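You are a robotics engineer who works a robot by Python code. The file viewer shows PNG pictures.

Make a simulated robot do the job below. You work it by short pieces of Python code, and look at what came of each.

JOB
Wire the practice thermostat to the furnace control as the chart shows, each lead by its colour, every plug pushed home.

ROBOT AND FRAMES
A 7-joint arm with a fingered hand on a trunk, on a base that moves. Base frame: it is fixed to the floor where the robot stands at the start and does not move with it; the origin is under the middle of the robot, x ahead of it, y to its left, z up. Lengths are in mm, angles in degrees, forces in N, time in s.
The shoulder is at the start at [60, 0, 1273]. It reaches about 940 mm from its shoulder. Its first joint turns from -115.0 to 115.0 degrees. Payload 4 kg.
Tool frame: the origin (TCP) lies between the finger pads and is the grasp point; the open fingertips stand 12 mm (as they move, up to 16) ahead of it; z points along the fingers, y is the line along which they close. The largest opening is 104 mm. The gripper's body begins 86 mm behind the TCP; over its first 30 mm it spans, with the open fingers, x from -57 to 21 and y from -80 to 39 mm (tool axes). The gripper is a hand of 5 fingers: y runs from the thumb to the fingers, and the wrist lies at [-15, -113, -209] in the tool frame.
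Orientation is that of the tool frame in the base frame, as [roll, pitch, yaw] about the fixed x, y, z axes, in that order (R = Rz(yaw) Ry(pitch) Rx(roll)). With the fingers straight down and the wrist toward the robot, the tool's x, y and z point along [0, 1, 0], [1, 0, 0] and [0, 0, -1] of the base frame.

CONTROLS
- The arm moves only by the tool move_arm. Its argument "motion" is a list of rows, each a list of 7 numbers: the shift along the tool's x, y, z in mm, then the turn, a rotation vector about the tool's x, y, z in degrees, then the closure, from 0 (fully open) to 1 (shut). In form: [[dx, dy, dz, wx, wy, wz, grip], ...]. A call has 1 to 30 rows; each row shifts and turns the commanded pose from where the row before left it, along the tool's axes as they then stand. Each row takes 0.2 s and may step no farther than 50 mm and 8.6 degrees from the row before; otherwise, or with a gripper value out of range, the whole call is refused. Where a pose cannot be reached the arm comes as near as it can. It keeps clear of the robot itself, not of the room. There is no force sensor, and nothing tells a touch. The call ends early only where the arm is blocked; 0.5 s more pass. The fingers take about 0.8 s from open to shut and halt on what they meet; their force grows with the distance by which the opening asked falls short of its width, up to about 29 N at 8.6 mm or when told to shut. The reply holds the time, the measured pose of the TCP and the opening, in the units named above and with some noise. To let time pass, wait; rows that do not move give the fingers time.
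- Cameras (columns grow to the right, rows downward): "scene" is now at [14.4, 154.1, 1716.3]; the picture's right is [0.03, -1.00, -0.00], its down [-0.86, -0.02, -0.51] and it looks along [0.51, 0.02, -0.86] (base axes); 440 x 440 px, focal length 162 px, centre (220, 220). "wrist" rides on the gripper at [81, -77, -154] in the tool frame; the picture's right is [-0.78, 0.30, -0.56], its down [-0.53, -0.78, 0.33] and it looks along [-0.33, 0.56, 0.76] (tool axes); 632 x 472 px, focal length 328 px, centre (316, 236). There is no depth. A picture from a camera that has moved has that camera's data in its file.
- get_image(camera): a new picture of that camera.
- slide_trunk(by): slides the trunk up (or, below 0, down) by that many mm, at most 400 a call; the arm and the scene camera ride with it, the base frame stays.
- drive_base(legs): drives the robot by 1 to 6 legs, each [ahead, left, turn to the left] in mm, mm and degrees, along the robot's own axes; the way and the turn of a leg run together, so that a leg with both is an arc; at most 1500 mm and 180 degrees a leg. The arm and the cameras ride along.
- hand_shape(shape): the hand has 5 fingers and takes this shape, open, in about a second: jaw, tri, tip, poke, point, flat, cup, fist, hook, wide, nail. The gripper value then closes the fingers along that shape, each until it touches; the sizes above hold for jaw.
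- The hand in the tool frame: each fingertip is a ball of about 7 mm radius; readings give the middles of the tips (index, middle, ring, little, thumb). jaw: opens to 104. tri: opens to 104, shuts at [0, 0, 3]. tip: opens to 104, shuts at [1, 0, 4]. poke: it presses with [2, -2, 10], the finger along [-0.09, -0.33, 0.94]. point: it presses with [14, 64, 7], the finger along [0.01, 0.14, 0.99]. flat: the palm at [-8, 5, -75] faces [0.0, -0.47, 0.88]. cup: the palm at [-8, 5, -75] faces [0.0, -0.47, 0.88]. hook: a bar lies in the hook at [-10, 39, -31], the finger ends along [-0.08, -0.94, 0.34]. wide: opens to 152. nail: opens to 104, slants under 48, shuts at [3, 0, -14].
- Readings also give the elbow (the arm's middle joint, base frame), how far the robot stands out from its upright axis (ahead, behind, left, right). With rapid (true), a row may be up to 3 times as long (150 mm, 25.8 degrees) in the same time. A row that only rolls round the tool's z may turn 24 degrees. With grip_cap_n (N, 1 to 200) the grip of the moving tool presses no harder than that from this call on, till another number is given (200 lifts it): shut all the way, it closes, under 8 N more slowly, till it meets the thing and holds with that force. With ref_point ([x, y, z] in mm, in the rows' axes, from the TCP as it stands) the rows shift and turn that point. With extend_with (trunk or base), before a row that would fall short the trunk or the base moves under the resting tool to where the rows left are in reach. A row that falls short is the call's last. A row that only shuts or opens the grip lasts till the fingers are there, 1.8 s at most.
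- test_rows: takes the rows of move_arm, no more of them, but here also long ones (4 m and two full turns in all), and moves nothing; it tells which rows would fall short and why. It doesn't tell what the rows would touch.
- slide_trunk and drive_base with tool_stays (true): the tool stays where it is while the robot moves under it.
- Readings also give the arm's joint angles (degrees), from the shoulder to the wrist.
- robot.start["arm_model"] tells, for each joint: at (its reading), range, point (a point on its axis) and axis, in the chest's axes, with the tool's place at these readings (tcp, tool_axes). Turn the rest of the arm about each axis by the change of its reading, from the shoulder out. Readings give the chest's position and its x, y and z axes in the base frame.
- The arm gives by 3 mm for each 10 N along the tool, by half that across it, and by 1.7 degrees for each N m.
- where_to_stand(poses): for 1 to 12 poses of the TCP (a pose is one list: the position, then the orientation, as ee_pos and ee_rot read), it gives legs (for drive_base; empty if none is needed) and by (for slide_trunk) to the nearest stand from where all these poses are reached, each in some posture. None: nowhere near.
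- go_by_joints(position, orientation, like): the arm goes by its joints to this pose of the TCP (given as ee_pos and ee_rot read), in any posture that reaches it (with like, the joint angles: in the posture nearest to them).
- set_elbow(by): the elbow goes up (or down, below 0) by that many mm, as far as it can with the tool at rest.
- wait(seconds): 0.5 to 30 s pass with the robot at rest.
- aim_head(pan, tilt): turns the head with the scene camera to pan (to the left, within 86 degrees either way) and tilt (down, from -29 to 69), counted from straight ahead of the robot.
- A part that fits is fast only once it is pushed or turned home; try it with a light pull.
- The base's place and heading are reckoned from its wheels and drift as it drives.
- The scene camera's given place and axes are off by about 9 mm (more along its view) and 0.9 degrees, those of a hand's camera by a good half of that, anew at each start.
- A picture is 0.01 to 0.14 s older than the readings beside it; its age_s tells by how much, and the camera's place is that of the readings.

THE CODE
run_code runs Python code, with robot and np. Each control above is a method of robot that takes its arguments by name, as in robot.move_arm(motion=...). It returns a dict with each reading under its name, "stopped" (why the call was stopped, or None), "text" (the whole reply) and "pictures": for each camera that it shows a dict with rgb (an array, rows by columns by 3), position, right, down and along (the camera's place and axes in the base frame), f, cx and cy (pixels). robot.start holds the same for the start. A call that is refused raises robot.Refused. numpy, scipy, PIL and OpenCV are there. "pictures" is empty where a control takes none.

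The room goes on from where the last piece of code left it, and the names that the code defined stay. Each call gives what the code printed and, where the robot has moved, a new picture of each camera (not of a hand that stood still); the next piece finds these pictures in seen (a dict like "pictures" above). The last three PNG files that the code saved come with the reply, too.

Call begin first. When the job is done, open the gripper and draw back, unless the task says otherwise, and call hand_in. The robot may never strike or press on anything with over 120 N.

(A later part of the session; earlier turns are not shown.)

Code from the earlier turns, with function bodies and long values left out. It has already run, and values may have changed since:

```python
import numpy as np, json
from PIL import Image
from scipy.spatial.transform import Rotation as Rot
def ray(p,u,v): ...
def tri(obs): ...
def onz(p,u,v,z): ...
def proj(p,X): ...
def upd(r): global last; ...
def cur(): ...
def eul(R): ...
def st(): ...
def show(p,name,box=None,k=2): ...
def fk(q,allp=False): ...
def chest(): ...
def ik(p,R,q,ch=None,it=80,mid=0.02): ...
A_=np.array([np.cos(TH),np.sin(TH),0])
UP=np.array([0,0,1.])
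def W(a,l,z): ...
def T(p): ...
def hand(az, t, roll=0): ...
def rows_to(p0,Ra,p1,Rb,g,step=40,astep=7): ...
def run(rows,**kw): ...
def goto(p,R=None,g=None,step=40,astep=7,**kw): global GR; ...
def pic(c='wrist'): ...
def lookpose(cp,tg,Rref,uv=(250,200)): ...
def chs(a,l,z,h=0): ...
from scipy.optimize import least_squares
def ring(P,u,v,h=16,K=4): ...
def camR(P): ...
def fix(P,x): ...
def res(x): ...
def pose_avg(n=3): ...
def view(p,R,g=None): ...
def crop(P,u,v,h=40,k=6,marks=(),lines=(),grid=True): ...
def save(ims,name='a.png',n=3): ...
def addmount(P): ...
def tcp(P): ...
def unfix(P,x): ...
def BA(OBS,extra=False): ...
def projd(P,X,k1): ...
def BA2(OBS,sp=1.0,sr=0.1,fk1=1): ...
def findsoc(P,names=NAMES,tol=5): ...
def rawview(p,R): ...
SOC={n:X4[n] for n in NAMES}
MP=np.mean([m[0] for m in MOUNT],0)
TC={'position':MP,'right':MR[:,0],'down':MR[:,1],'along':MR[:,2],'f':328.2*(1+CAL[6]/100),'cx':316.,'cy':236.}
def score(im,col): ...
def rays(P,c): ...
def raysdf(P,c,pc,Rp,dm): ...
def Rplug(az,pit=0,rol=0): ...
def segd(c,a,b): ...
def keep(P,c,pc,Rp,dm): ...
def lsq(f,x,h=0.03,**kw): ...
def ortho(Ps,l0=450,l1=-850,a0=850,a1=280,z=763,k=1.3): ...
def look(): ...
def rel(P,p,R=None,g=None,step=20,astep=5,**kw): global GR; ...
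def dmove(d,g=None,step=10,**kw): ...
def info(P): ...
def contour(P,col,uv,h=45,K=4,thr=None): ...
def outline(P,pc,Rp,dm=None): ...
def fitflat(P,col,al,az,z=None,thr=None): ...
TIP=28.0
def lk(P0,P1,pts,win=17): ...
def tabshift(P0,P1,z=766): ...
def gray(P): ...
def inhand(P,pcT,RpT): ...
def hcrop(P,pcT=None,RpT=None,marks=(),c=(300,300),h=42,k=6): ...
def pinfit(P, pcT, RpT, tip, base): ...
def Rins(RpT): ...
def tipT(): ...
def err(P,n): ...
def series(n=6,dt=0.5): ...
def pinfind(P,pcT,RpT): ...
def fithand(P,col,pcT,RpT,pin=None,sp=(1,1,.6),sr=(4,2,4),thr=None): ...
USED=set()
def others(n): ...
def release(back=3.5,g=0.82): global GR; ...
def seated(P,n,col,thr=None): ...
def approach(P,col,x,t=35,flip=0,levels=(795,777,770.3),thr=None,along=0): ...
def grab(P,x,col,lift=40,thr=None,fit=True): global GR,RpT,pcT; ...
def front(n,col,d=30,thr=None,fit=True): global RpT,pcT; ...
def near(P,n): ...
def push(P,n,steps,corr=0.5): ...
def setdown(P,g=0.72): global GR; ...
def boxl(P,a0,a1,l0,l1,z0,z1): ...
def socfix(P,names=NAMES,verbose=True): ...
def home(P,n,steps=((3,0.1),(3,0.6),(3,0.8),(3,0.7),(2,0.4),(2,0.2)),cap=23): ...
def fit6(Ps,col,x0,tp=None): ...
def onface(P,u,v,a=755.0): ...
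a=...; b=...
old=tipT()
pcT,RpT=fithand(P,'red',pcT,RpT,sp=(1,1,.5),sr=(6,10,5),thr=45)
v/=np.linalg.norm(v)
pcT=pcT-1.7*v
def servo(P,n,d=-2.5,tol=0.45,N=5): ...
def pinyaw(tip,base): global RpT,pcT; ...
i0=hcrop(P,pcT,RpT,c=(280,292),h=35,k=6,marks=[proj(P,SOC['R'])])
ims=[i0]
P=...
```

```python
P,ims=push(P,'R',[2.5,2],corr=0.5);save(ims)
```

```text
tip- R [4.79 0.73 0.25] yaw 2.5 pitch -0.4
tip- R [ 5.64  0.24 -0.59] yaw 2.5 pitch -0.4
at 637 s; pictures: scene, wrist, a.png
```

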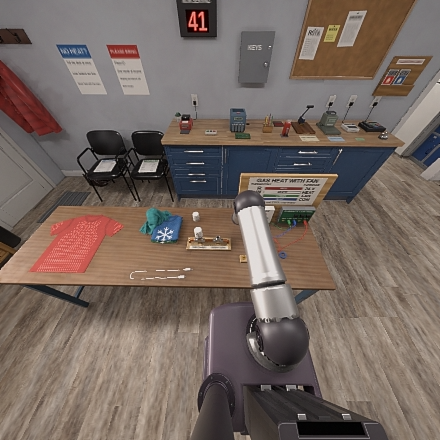

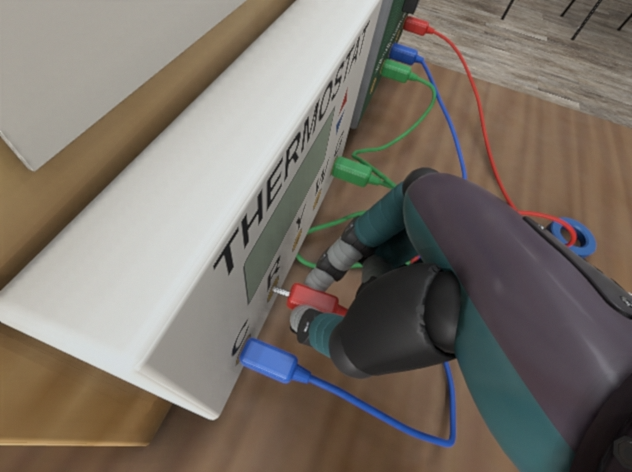

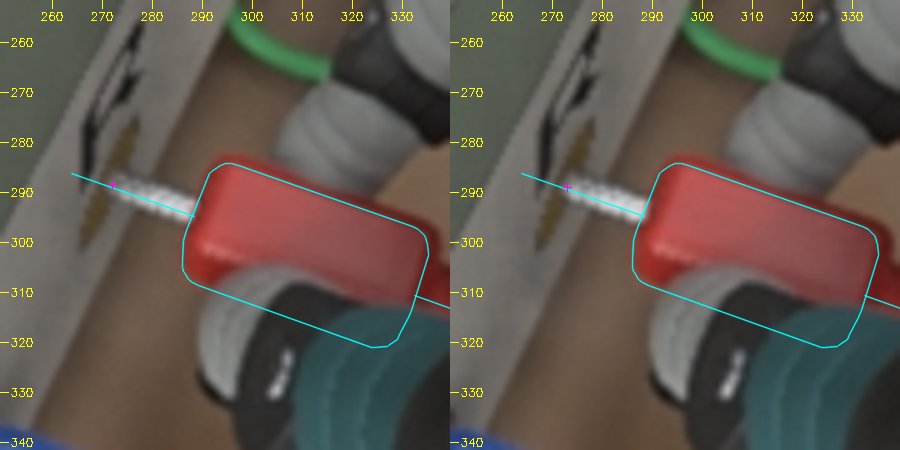

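```python
P,ims=home(P,'R',steps=((3,0.1),(3,0.5),(3,0.6)));save(ims)
```

```text
tip- R [8.33 0.67 0.61] yaw 2.6 pitch -0.5
tip- R [ 9.46  0.06 -0.93] yaw 2.5 pitch -0.5
tip- R [10.55 -0.42 -0.85] yaw 2.5 pitch -0.6
no sockets
tip- R [15.38 -0.25 -0.38] yaw 2.4 pitch -0.6
at 642 s; pictures: scene, wrist, a.png
```

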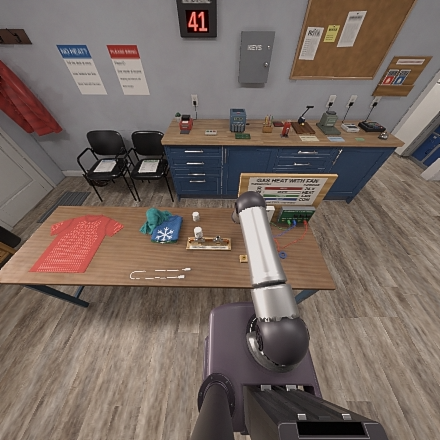

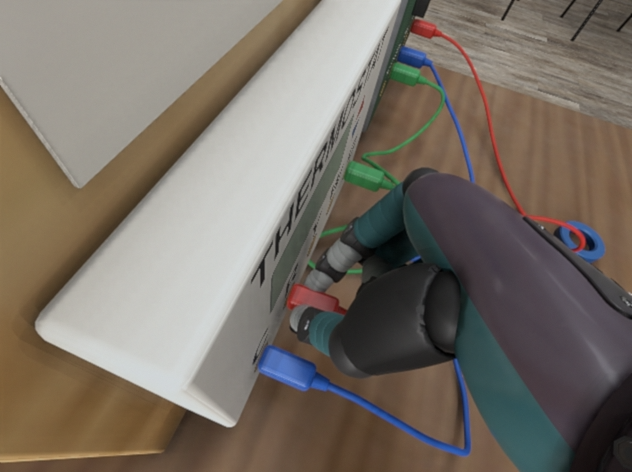

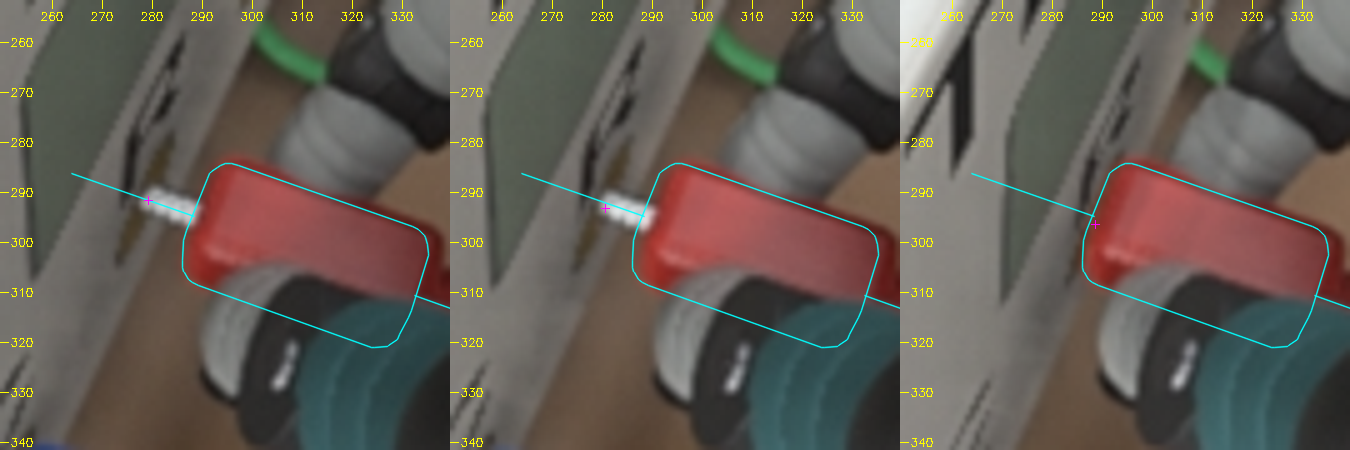

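```python
for d in [(2.5,0.5,0),(2,0.3,0)]:
    dmove(d,step=2);P=look();err(P,'R')
dmove((-2.5,-1.3,0),step=3)
Q=release(back=3.5);USED.add('R');P=socfix(look(),others('R'))
im=seated(P,'R','red',thr=45);im2=crop(P,*proj(P,SOC['R']-13*A_),h=42,k=6)
goto(W(620,-370,960),hand(30,20),g=0.72,step=25)
r=upd(robot.go_by_joints(position=W(500,-480,1020).tolist(),orientation=eul(hand(80,0,20)).tolist(),like=[20,35,0,110,0,20,-20]));M1=look()
goto(W(500,-640,1020));M2=look()
Image.fromarray(ortho([M1,M2],l0=-100,k=1.3)).save('b.png');save([im,im2])
```

```text
tip- R [16.05  0.71 -1.24] yaw 2.5 pitch -0.7
tip- R [16.61  0.51 -0.84] yaw 2.4 pitch -0.8
open 18.4 [[0.3, 16.6, 3.8], [0.4, -16.6, 2.8]]
socfix ['Y', 'W'] [ 0.04  0.29 -0.03] px 0.04
R red gap 0.84 [ 1.22  0.68 -5.08  0.67] n 89 sd 0.47
at 657 s; pictures: scene, wrist, b.png, a.png
```

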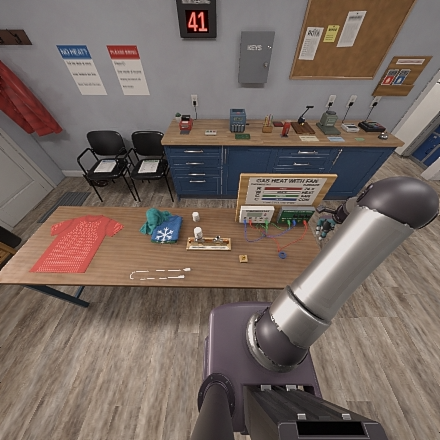

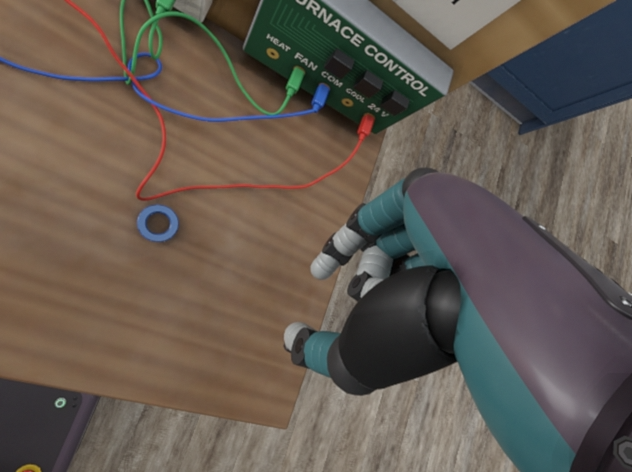

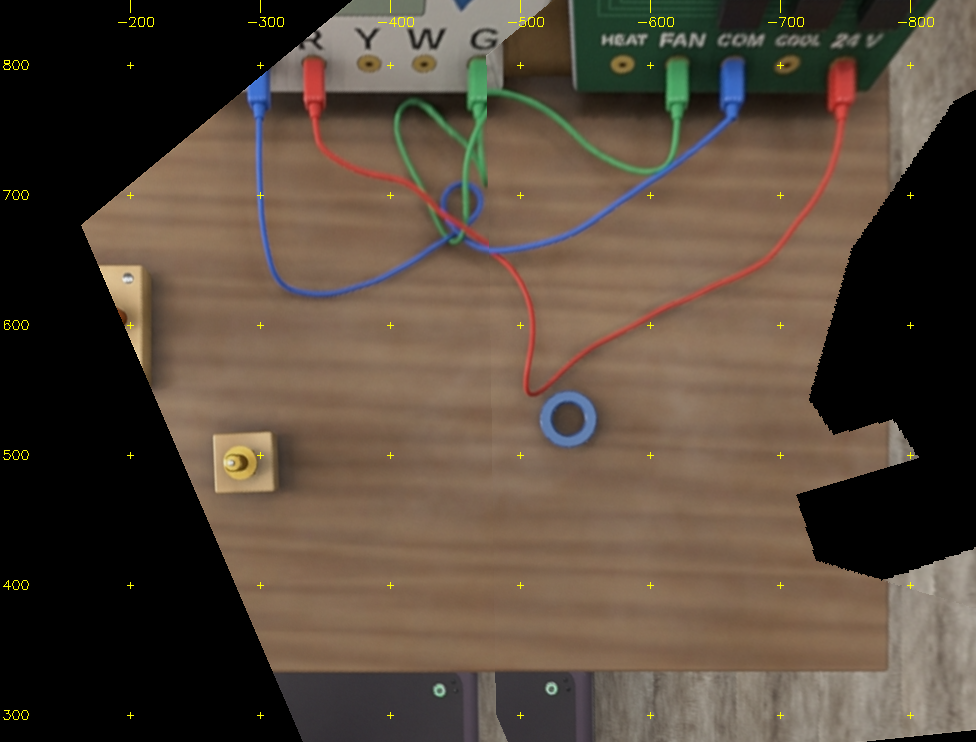

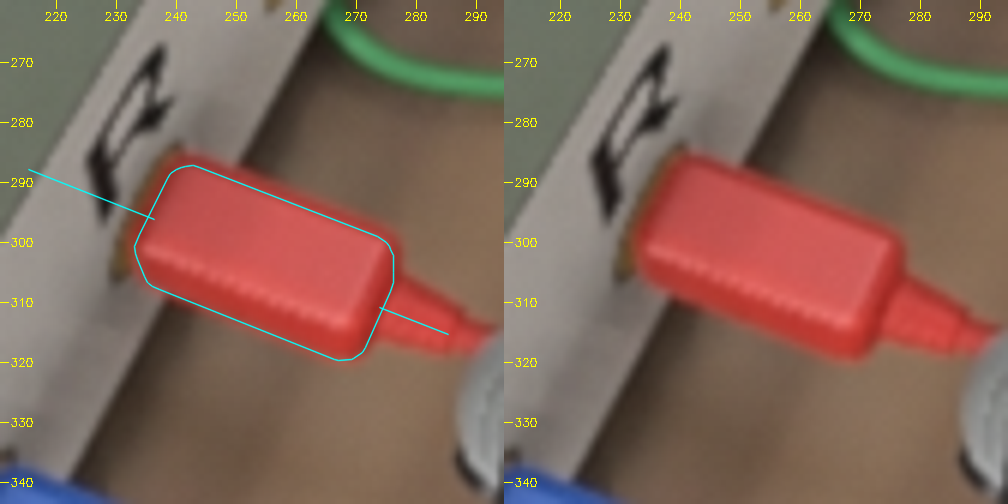

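```python
c,C=chest()
for dz in [0,-80,-150]:
    ch=(c+UP*dz,C);q=[12,85,15,69,142,-78,45];print(dz)
    for a,l,z,az in [(450,-400,860,-90),(430,-200,860,-90),(423,38,860,-88),(423,38,773,-88)]:
        q,e,m,Pj=ik(W(a,l,z),hand(az,35),q,ch);print('    ',q.round(),round(e,1),round(m),T(Pj[3]).round(),T(Pj[5]).round())
```

```text
0
     [ 22.  77.  36.  85. 123. -89.  54.] 0.0 26 [ 403. -423. 1292.] [ 563. -268. 1023.]
     [  4.  85.  49.  77. 128. -96.  72.] 0.0 19 [ 433. -319. 1240.] [ 543.  -68. 1023.]
     [ -32.  101.   68.   28.  122. -115.   72.] 3.5 0 [ 373. -113. 1144.] [ 532.  174. 1023.]
     [ -46.  113.   84.    2.  102. -115.   56.] 18.3 0 [ 304.  -63. 1076.] [513. 181. 939.]
-80
     [ 23.  65.  36.  91. 129. -92.  51.] 0.0 23 [ 380. -418. 1280.] [ 563. -268. 1023.]
     [   5.   75.   50.   83.  135. -100.   72.] 0.0 15 [ 421. -326. 1225.] [ 543.  -68. 1023.]
     [ -29.   90.   60.   39.  135. -115.   76.] 7.9 0 [ 388. -126. 1132.] [ 532.  174. 1023.]
     [ -33.  102.   69.   27.  121. -115.   71.] 3.4 0 [ 370. -111. 1058.] [532. 174. 936.]
-150
     [ 23.  55.  37.  93. 135. -96.  46.] 0.0 19 [ 351. -407. 1263.] [ 563. -268. 1023.]
     [   6.   65.   51.   85.  142. -104.   70.] 0.0 11 [ 402. -329. 1208.] [ 543.  -68. 1023.]
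     [ -29.   80.   52.   42.  146. -115.   76.] 18.6 0 [ 383. -127. 1121.] [ 532.  174. 1023.]
     [ -29.   92.   62.   37.  132. -115.   76.] 6.5 0 [ 387. -125. 1047.] [532. 174. 936.]
at 657 s; pictures: none, as the robot has not moved
```

```python
goto(W(480,-350,1020),hand(85,0,10))
goto(W(430,-50,950),hand(92,0),step=30);st()
goto(W(410,5,840),hand(92,0),step=20);P=look();info(P)
print(P['rgb'][tuple(proj(P,W(423,38,772))[::-1].astype(int))],P['rgb'][tuple(proj(P,W(440,38,762))[::-1].astype(int))])
x,im=fitflat(P,'white',(423,38),-88);xw2,im2=fitflat(P,'white',(379,65),-88);save([im,im2])
```

```text
pos [414.5, 117.6, 951.2] rot [179.9, 0.0, 114.1] w 27.0 q [-68.6, 41.1, -27.3, 123.6, 57.8, -12.0, -9.1] elbow [184.8, -16.4, 1475.6] t 662.7
off by [ 3.04 -0.46 -0.6 ] 0.31622772989364517
tcp [412.73   4.22 839.35] az 92.3 t -0.2 roll 0.0 w 27.0 ft [[0.1, 20.8, 3.8], [0.2, -21.9, 3.5]] q [-66.4, 60.3, -15.8, 112.1, 58.0, -21.0, 0.2] elb [ 204.  -17. 1387.]
[211 213 213] [124  97  75]
fit white [423.47  36.96 -86.2 ] n 80 mean -0.57 sd 0.90
fit white [379.88  64.51 -86.8 ] n 103 mean -0.12 sd 0.48
at 665 s; pictures: scene, wrist, a.png
```

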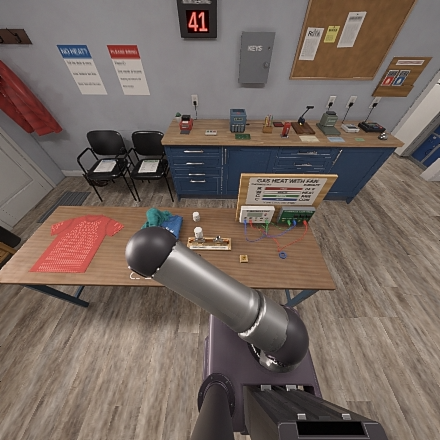

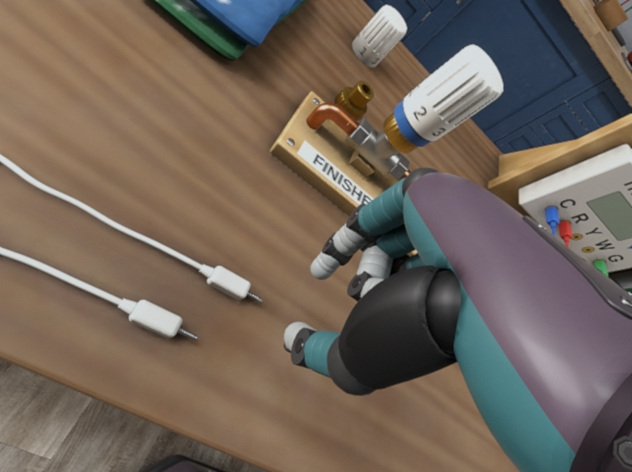

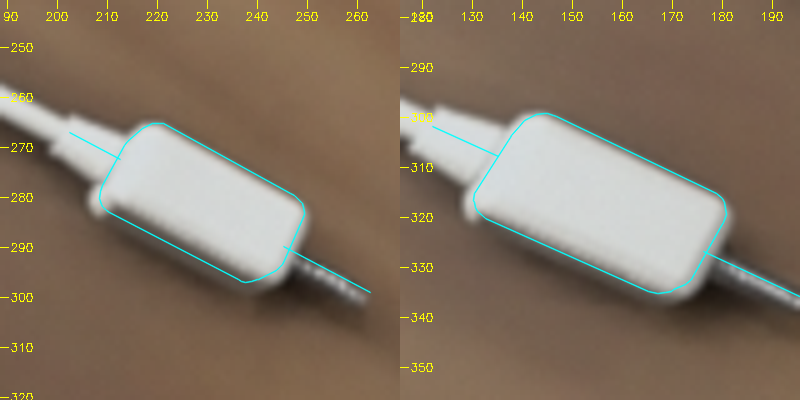

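```python
def score(im,col):
    r,g,b=[im[...,i].astype(np.float32) for i in range(3)]
    if col=='blue': return b-r
    if col=='red': return r-1.25*g
    if col=='green': return g-r
    if col=='white': return b-0.65*r+108
x,im=fitflat(P,'white',(423,37),-87)
P,x,im2=approach(P,'white',x,t=0,flip=180,levels=(795,777,769.6))
P=grab(P,x,'white',fit=False,lift=50);save([im,im2],'b.png')
```

```text
fit white [423.55  36.68 -86.49] n 85 mean -0.06 sd 0.82
fit white [423.57  37.47 -87.17] n 86 mean 0.02 sd 1.08
fit white [422.54  37.07 -86.63] n 99 mean -0.29 sd 1.07
to go [ 0.41  0.65 -0.3 ]
tcp [422.15  36.43 773.4 ] az 93.1 t -0.1 roll -0.3 w 27.0 ft [[0.1, 20.8, 3.8], [0.2, -21.9, 3.5]] q [-66.4, 72.0, -14.6, 100.2, 60.9, -20.6, -0.4] elb [ 213.    7. 1322.]
plug in tool [0.63 0.45 5.1 ]
tcp [421.14  35.36 823.5 ] az 93.1 t -0.0 roll -0.4 w 8.0 ft [[1.9, 11.1, 3.6], [1.2, -11.2, 3.3]] q [-69.2, 64.5, -18.1, 105.4, 65.1, -17.2, -4.9] elb [ 197.   -1. 1364.]
at 675 s; pictures: scene, wrist, a.png, b.png
```

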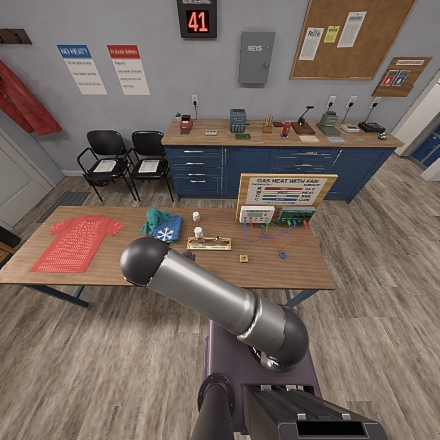

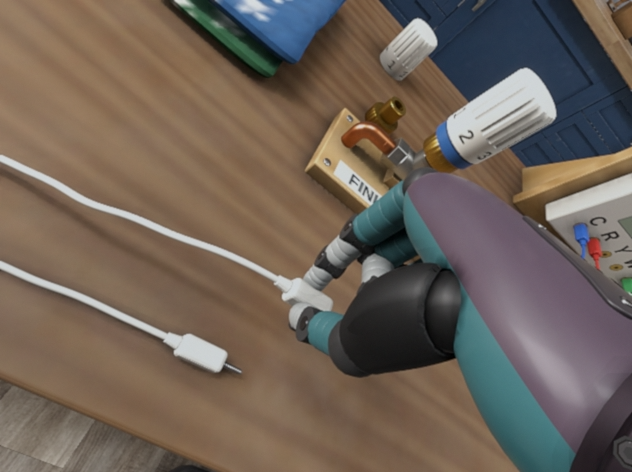

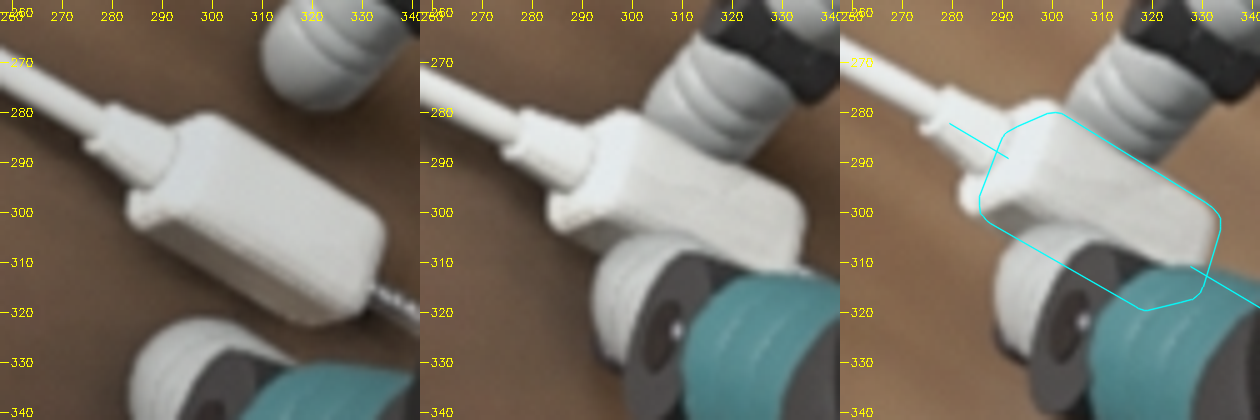

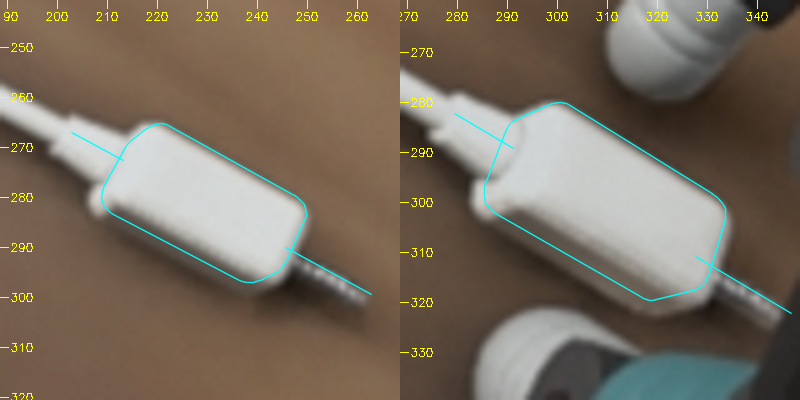

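```python
goto(W(415,-200,850),hand(92,0),step=20);st()
goto(W(420,-400,850),hand(105,0),step=20);st()
goto(W(450,-425,800),hand(150,0),step=12,astep=5);P=look();info(P)
```

```text
off by [-0.5   3.07  0.5 ] 0.3162277298936356
pos [459.4, -23.7, 850.5] rot [-180.0, 0.3, 114.5] w 8.1 q [-30.6, 57.4, -9.5, 133.1, 11.2, -44.4, 16.1] elbow [366.0, -10.0, 1402.6] t 678.3
off by [3.26 0.37 0.4 ] 0.24502017006511567
pos [544.0, -209.4, 850.4] rot [179.9, -0.1, 127.2] w 7.5 q [5.0, 62.0, -27.0, 126.9, -47.3, -57.1, 19.6] elbow [486.8, -147.5, 1376.7] t 681.8
tcp [ 448.45 -425.31  798.53] az 150.2 t 0.1 roll -0.1 w 7.8 ft [[1.4, 11.4, 4.0], [1.8, -12.4, 2.4]] q [8.8, 74.9, -32.5, 101.2, -84.7, -67.1, 14.0] elb [ 418. -352. 1304.]
at 685 s; pictures: scene, wrist
```

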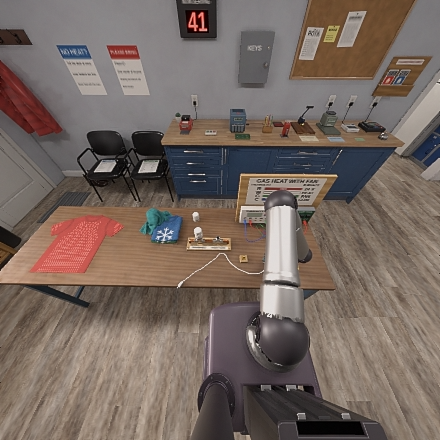

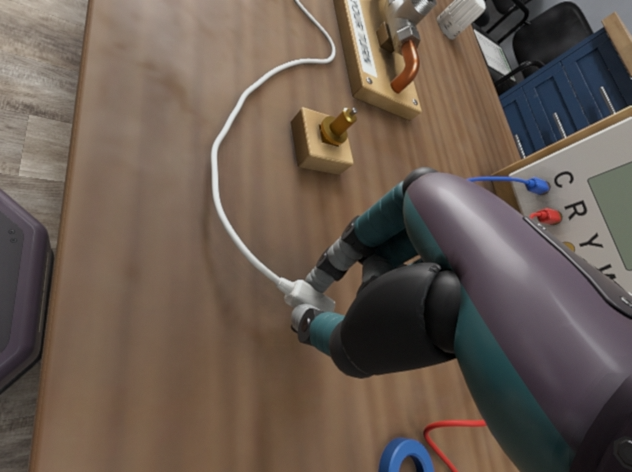

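```python
Sx=pic('scene');print(T(onz(Sx,180,285,768)),T(onz(Sx,180,288.5,762)),T(onz(Sx,222,253,764)))
save([crop(Sx,205,270,h=45,k=9,grid=False)])
```

```text
[341.32  73.67 768.  ] [324.87  71.96 762.  ] [ 540.35 -153.06  764.  ]
at 685 s; pictures: a.png
```

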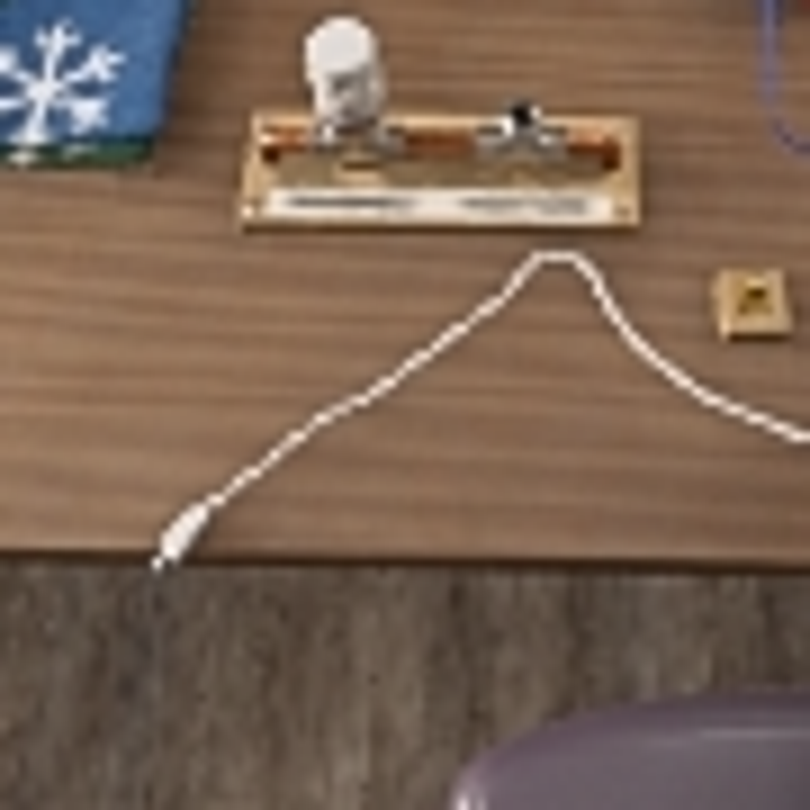

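```python
goto(W(450,-480,830),hand(135,0),step=12,astep=5)
goto(W(440,-590,820),hand(130,0),step=10,astep=5);P=look();info(P)
Sx=pic('scene');save([crop(Sx,235,265,h=65,k=7,grid=False)])
```

```text
tcp [ 438.78 -589.7   819.49] az 129.9 t 0.2 roll -0.3 w 6.6 ft [[1.4, 11.4, 4.0], [0.2, -11.2, 3.6]] q [25.4, 76.9, -39.6, 89.3, -86.2, -72.4, 27.9] elb [ 395. -444. 1290.]
at 690 s; pictures: scene, wrist, a.png
```

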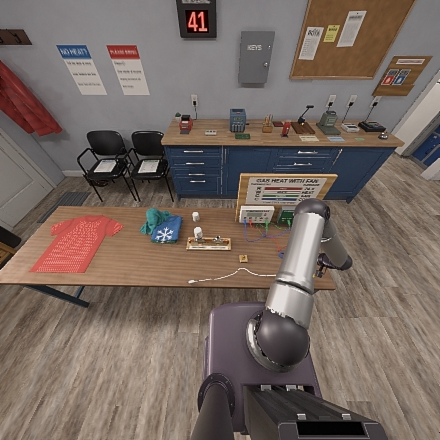

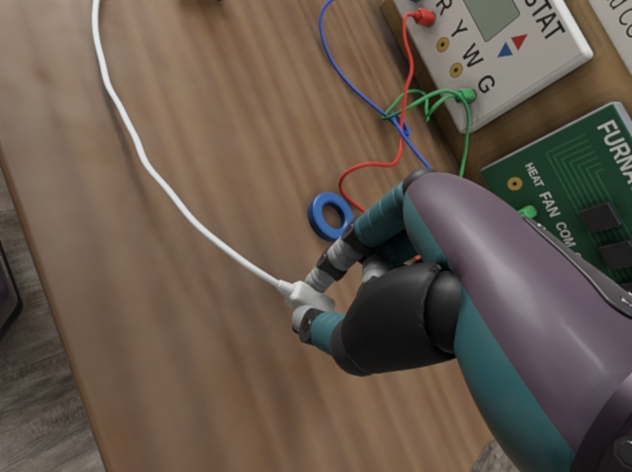

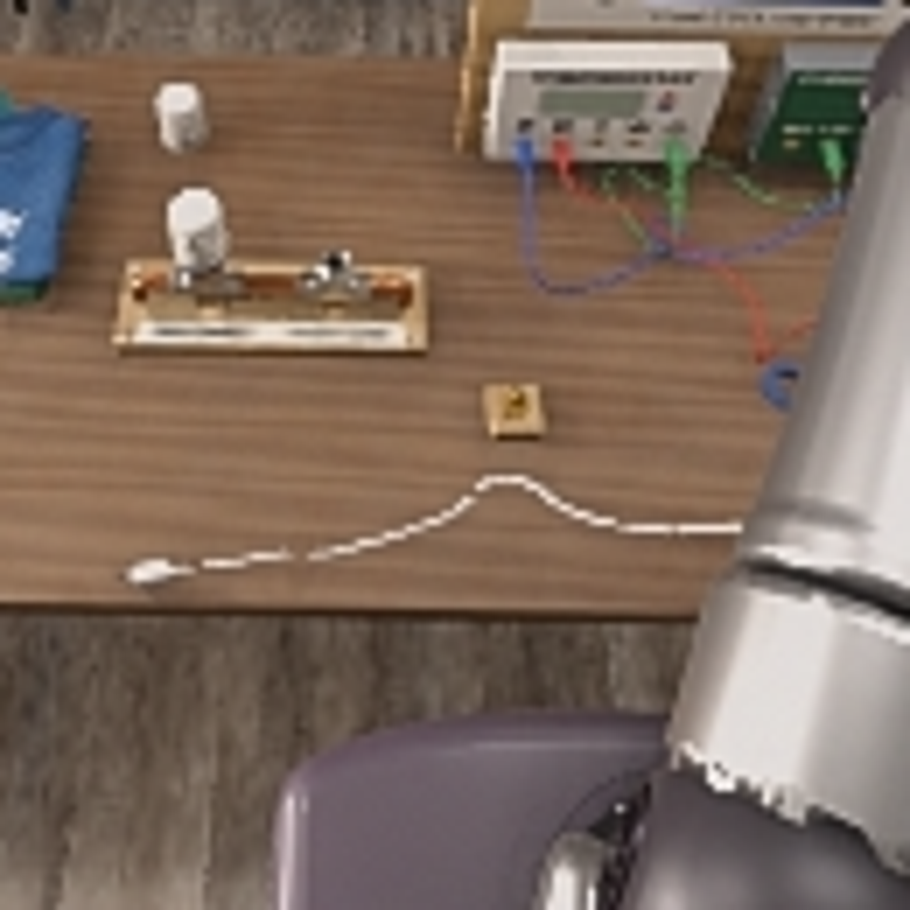

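```python
goto(W(440,-585,790),step=8);P=look();setdown(P);P=look()
c=T(onz(P,*proj(P,W(440,-585,768)),768));show(P,'b.png',k=1)
goto(W(450,-540,950),hand(90,10),step=25);st()
r=upd(robot.go_by_joints(position=W(450,-520,950).tolist(),orientation=eul(hand(-20,35)).tolist(),like=[25,50,14,115,85,-50,22]));st()
goto(W(420,-550,850),hand(-60,35),step=20,astep=6);P=look();info(P)
```

```text
pos [622.6, -328.8, 951.9] rot [179.8, -10.3, 112.3] w 28.2 q [14.5, 53.4, -44.0, 112.6, -78.8, -62.2, 60.4] elbow [468.2, -203.1, 1422.9] t 698.0
pos [612.6, -310.3, 949.6] rot [179.9, -35.0, 2.3] w 28.2 q [21.6, 45.4, 7.6, 128.5, 64.0, -50.9, 38.6] elbow [442.0, -238.9, 1458.2] t 701.9
off by [ 3.4  -1.85  0.1 ] 0.34367609551396894
tcp [ 422.33 -552.01  849.86] az -59.8 t 35.0 roll 0.3 w 28.2 ft [[0.5, 22.2, 3.6], [0.9, -23.1, 3.4]] q [22.3, 66.4, 10.4, 104.9, 99.9, -60.0, 39.8] elb [ 381. -418. 1353.]
at 704 s; pictures: scene, wrist, b.png
```

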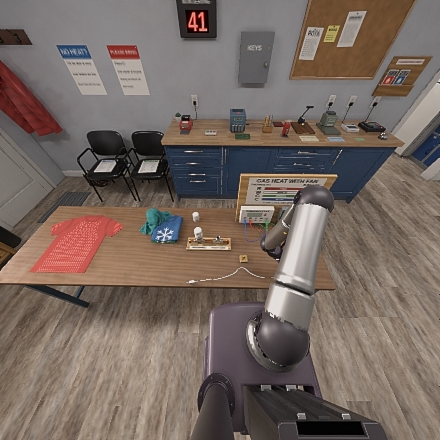

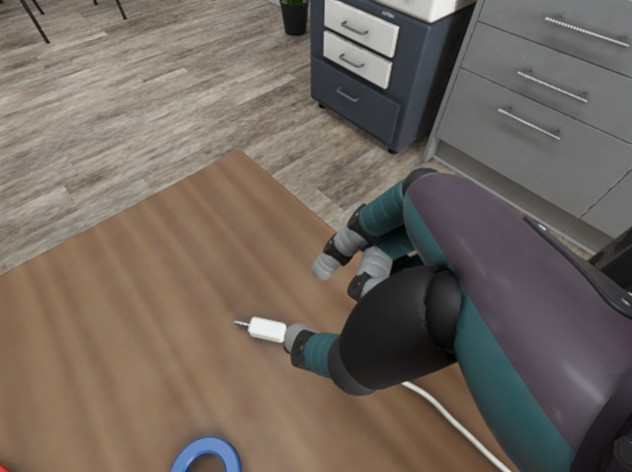

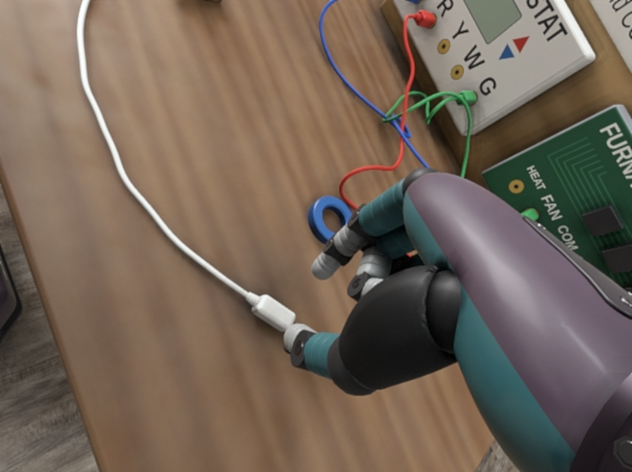

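```python
c=T(onz(P,268,330,768.3));t_=T(onz(P,234,322,768.3));az=np.degrees(np.arctan2(t_[1]-c[1],t_[0]-c[0]));print(c,az)
x=np.array([c[0],c[1],az])
P,x,im=approach(P,'white',x,levels=(795,777,769.5),thr=122)
save([im,hcrop(P,h=40,k=5)])
```

```text
[ 441.22 -585.16  768.3 ] -55.41362323915302
fit white [ 441.76 -586.3   -54.97] n 110 mean 1.05 sd 0.44
fit white [ 442.03 -586.08  -54.85] n 112 mean 0.94 sd 0.40
to go [ 0.14 -0.77 -1.15]
fit white [ 442.07 -586.59  -54.75] n 113 mean 1.02 sd 0.44
to go [-0.57  0.13 -0.16]
tcp [ 441.49 -585.06  772.51] az -55.1 t 35.3 roll 0.0 w 28.2 ft [[0.5, 22.2, 3.6], [1.3, -22.9, 2.9]] q [23.5, 78.8, 6.9, 94.1, 91.4, -55.9, 40.5] elb [ 401. -433. 1280.]
at 710 s; pictures: scene, wrist, a.png
```

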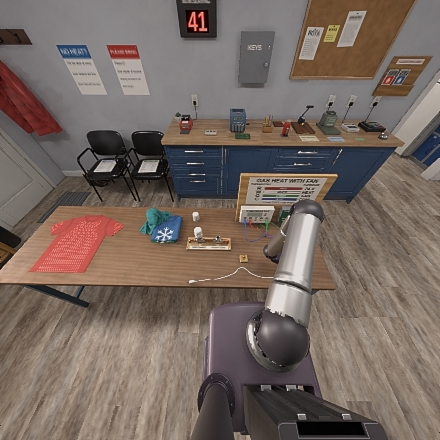

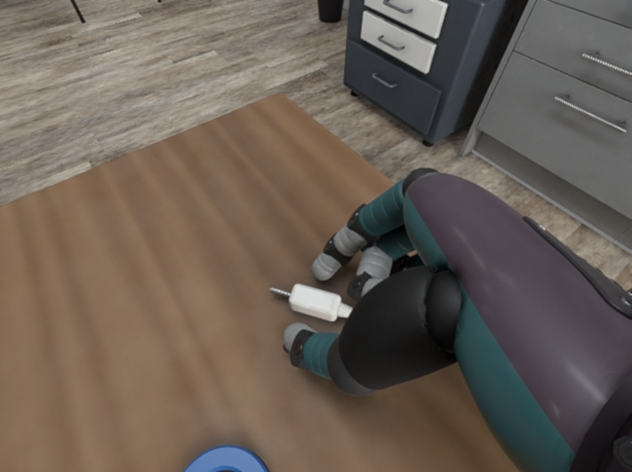

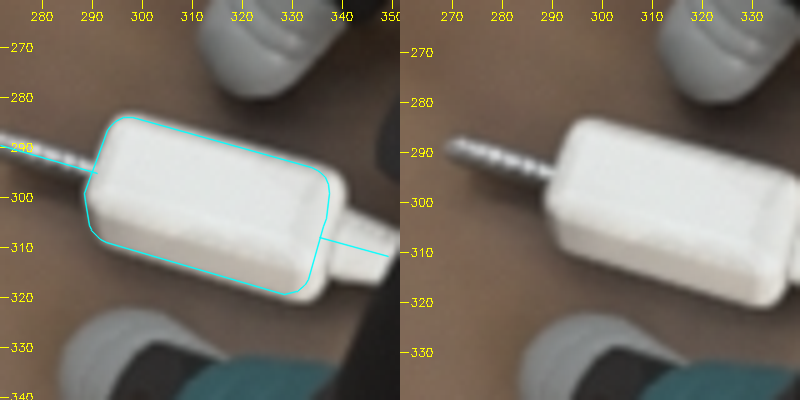

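```python
P0=P;P=grab(P,x,'white',fit=False)
tip,base=pinfind(P,pcT,RpT);print(tip,base);pinyaw(tip,base);Pw0=P;tipw0=tip.copy()
save([hcrop(P,pcT,RpT,h=45,k=6),hcrop(P,h=45,k=6)])
```

```text
plug in tool [-1.14  0.39  4.36]
tcp [ 442.76 -586.05  810.61] az -55.1 t 35.3 roll 0.1 w 8.5 ft [[0.4, 9.7, 3.6], [2.3, -15.4, 3.5]] q [24.1, 72.6, 7.6, 98.5, 92.9, -56.6, 38.4] elb [ 392. -434. 1318.]
[267.08 289.13] [287.32 296.53]
pinyaw [ 2.   -2.94 -0.28]
at 715 s; pictures: scene, wrist, a.png
```

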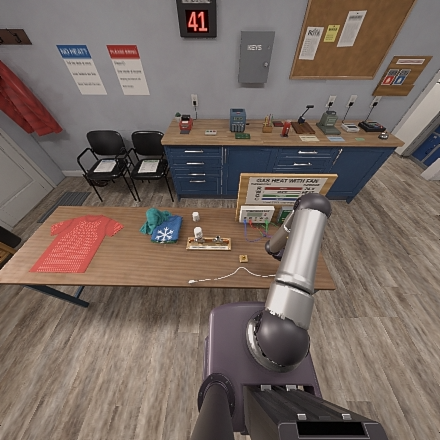

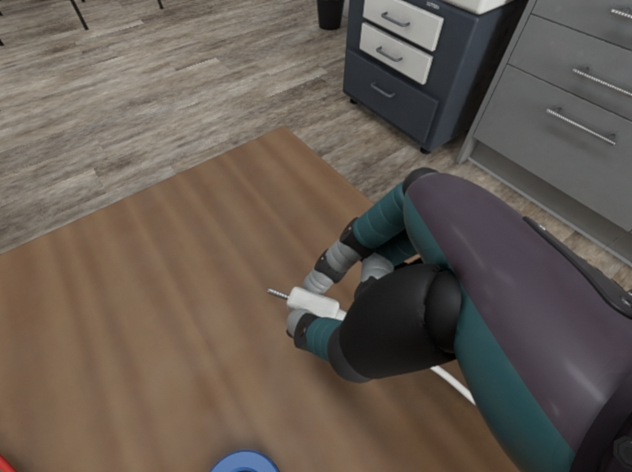

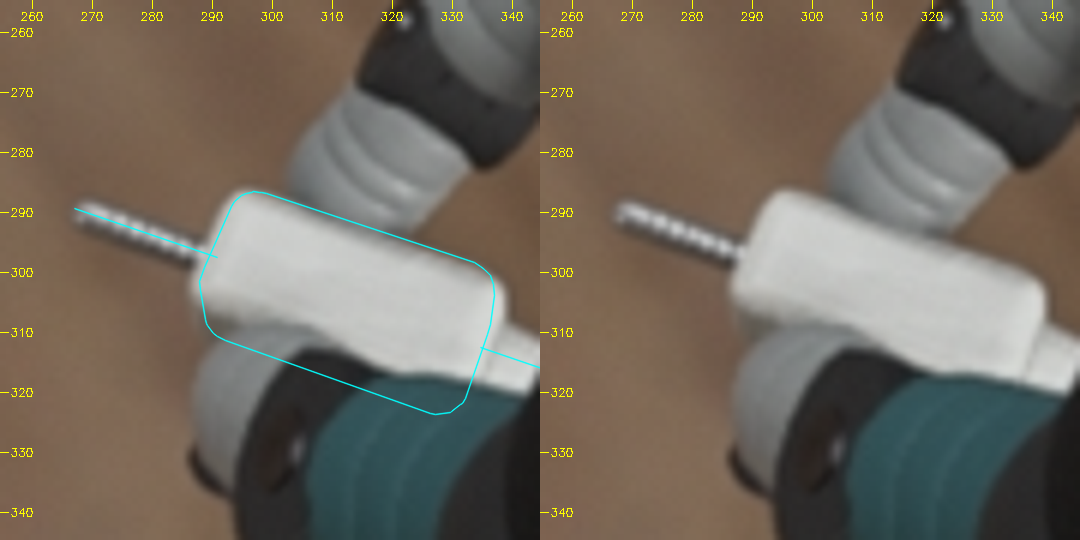

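```python
for a,l,z,az in [(440,-540,950,-55),(440,-470,1090,-45),(440,-450,1170,-40)]:
    goto(W(a,l,z),hand(az,35),step=15,astep=5);st()
upd(robot.wait(seconds=1));S1=pic('scene')
for a,l,z,az in [(470,-460,1060,-30),(550,-440,960,-10)]:
    goto(W(a,l,z),hand(az,35),step=15,astep=5);st()
S2=pic('scene');P=look()
save([crop(Q,245,255,h=55,k=6,grid=False) for Q in (S1,S2)])
```

```text
pos [611.6, -332.1, 951.6] rot [-180.0, -34.9, -32.7] w 8.5 q [23.5, 49.3, 14.5, 112.6, 104.4, -62.9, 29.0] elbow [455.9, -248.3, 1438.6] t 717.2
off by [-0.1   0.97 -3.7 ] 0.2748499429836693
pos [585.8, -265.9, 1086.3] rot [-179.7, -35.1, -22.7] w 8.9 q [20.9, 24.5, 23.8, 121.4, 115.6, -69.4, 13.0] elbow [337.4, -241.1, 1530.0] t 721.0
off by [-1.48  0.17  3.2 ] 0.4123105133079971
pos [576.8, -248.2, 1173.2] rot [180.0, -34.9, -17.2] w 8.9 q [22.1, 9.9, 27.1, 120.2, 123.6, -72.9, -3.7] elbow [254.6, -244.2, 1557.2] t 722.9
pos [609.3, -248.4, 1060.9] rot [179.6, -35.1, -7.8] w 8.9 q [21.0, 27.9, 23.7, 124.2, 101.8, -62.0, 13.8] elbow [353.8, -239.1, 1522.5] t 726.9
pos [678.0, -195.6, 959.1] rot [179.9, -34.7, 12.3] w 8.9 q [17.3, 47.4, 18.0, 116.7, 73.7, -54.1, 22.3] elbow [445.5, -217.6, 1451.3] t 729.3
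at 730 s; pictures: scene, wrist, a.png
```

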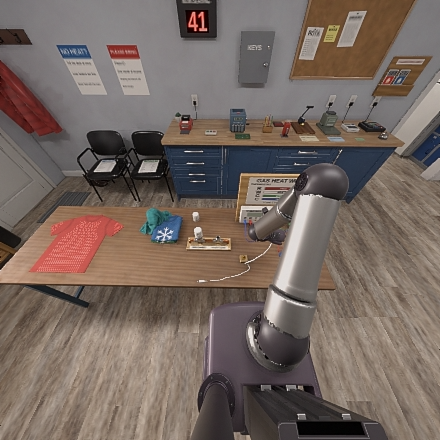

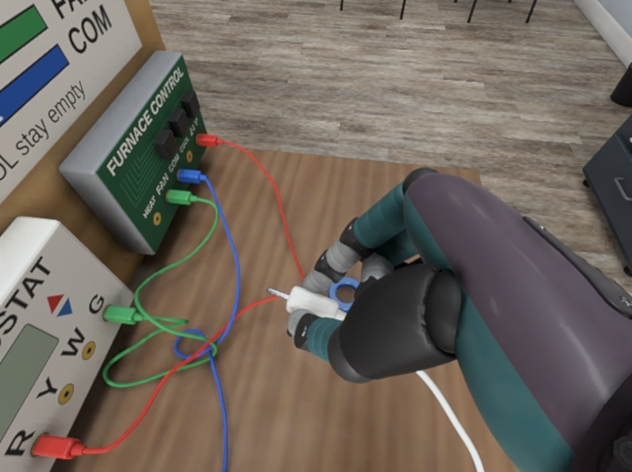

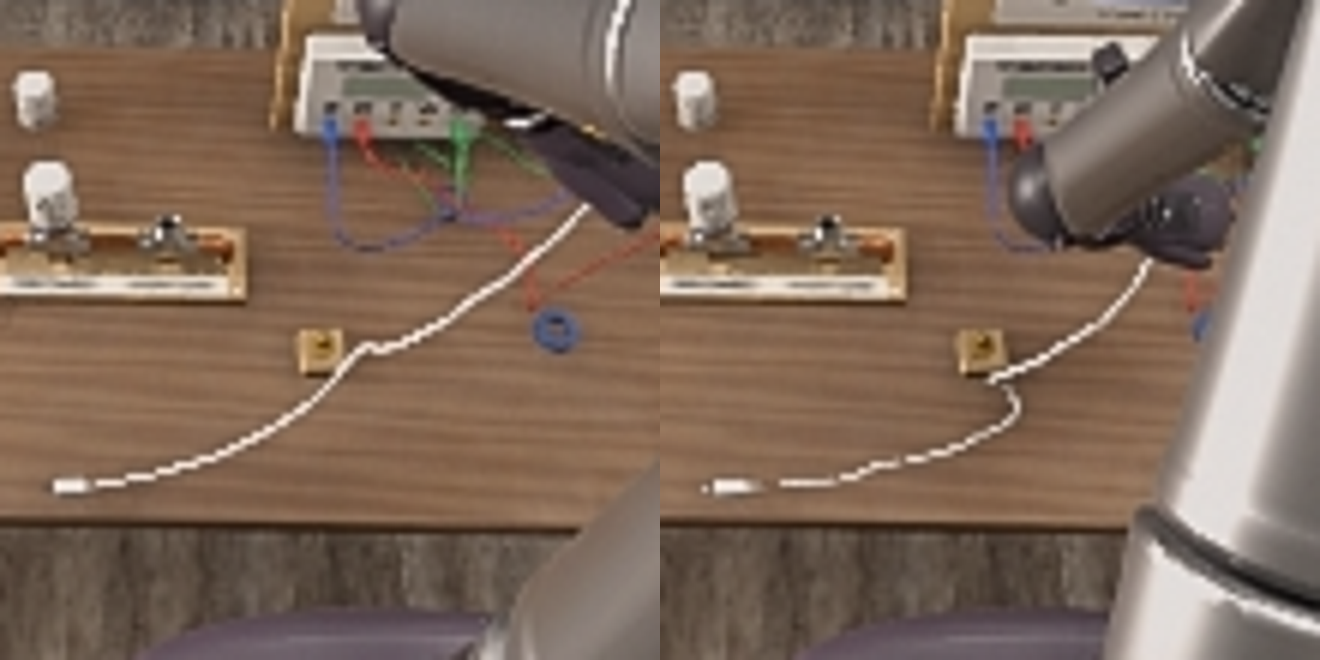

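```python
goto(W(650,-425,880),hand(0,35),step=15,astep=5)
P,im0=front('W','white',fit=False);upd(robot.wait(seconds=1.5));P=socfix(look(),others(None))
tip,base=pinfind(P,pcT,RpT);print(tip,base)
save([hcrop(Pw0,h=45,k=6),hcrop(P,h=45,k=6),hcrop(P,pcT,RpT,h=45,k=6,marks=[tip,base])])
```

```text
socfix ['Y', 'W', 'HEAT', 'COOL'] [ 0.12  0.37 -0.2 ] px 0.09
tcp [ 696.25 -423.93  827.  ] az 2.8 t 35.3 roll -0.3 w 8.9 ft [[0.4, 9.7, 3.6], [2.3, -15.4, 3.5]] q [13.8, 74.5, 14.6, 83.9, 61.9, -46.1, 14.8] elb [ 413. -374. 1304.]
tip- W [-29.53   1.26  -2.98] yaw 0.2 pitch -0.1
socfix ['Y', 'W', 'HEAT', 'COOL'] [ 0.15  0.36 -0.13] px 0.09
[259.75 280.02] [287.47 297.07]
at 736 s; pictures: scene, wrist, a.png
```

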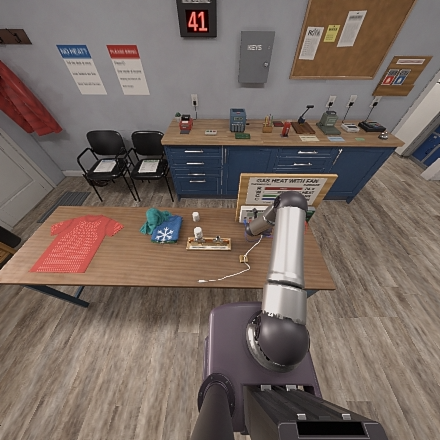

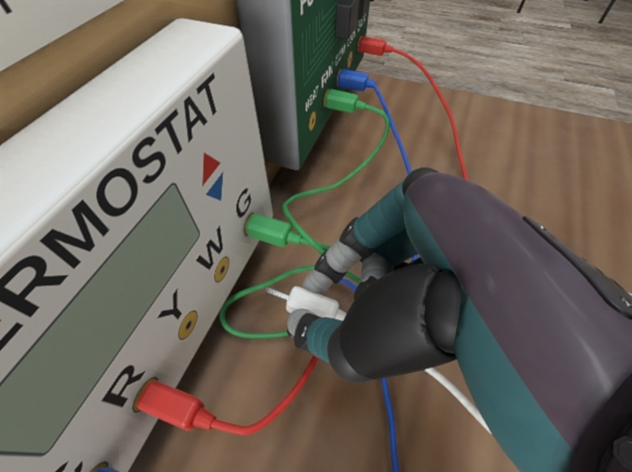

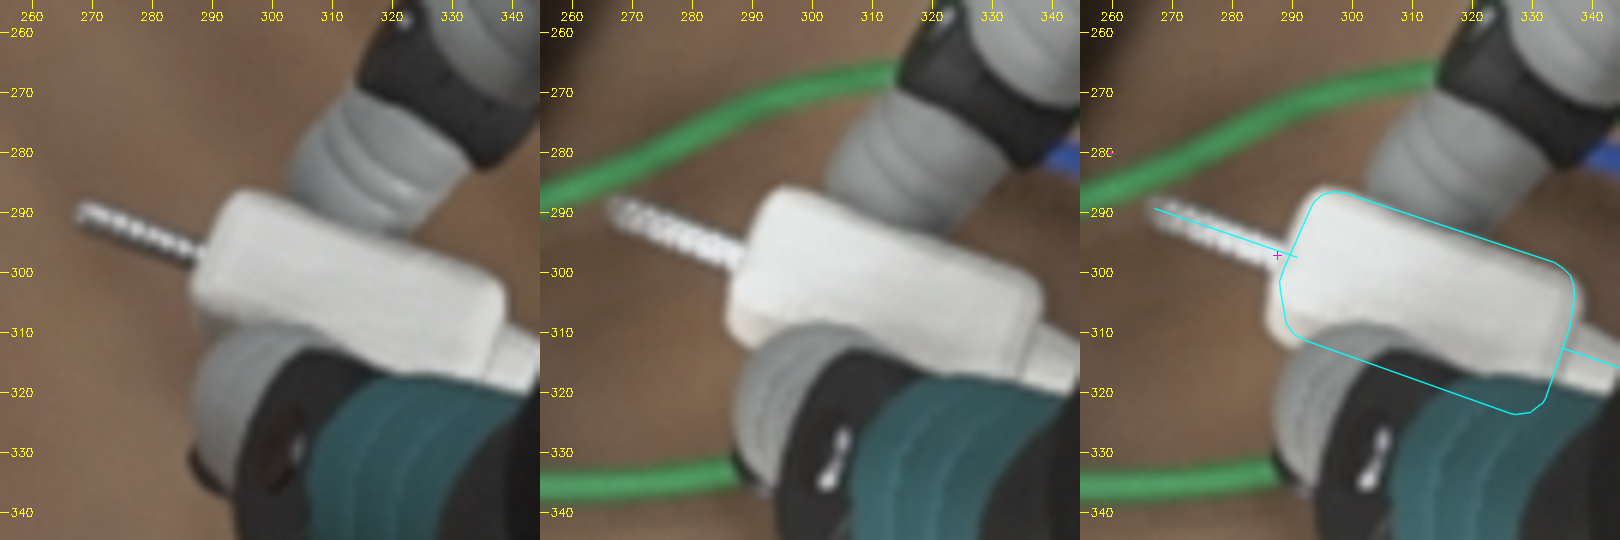

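```python
RpT=RpT@Rot.from_euler('y',-1.2,degrees=True).as_matrix();pinyaw(np.array([266.3,289.3]),np.array([287.5,296.9]))
P,im1=near(P,'W');upd(robot.wait(seconds=1));P=socfix(look(),others(None));err(P,'W')
save([hcrop(P,pcT,RpT,c=(280,292),h=35,k=7,marks=[proj(P,SOC['W'])]),hcrop(P,c=(280,292),h=35,k=7)])
```

```text
pinyaw [ 0.46 -0.11  0.14]
socfix ['Y', 'W', 'HEAT'] [0.04 0.23 0.43] px 0.03
tip- W [-6.7   0.8   3.08] yaw 0.1 pitch 0.1
tip- W [-4.36  0.84 -0.58] yaw 0.2 pitch 0.2
tip- W [-2.38 -0.48  0.17] yaw 0.1 pitch 0.1
tip- W [-2.39 -0.49  0.14] yaw 0.1 pitch 0.1
tip- W [-2.39 -0.48  0.14] yaw 0.1 pitch 0.1
tip- W [-2.42 -1.33 -0.74] yaw 0.1 pitch 0.1
socfix ['Y', 'W'] [-0.89 -0.23 -0.03] px 0.03
tip- W [-2.56 -1.2  -0.31] yaw 0.1 pitch 0.1
at 744 s; pictures: scene, wrist, a.png
```

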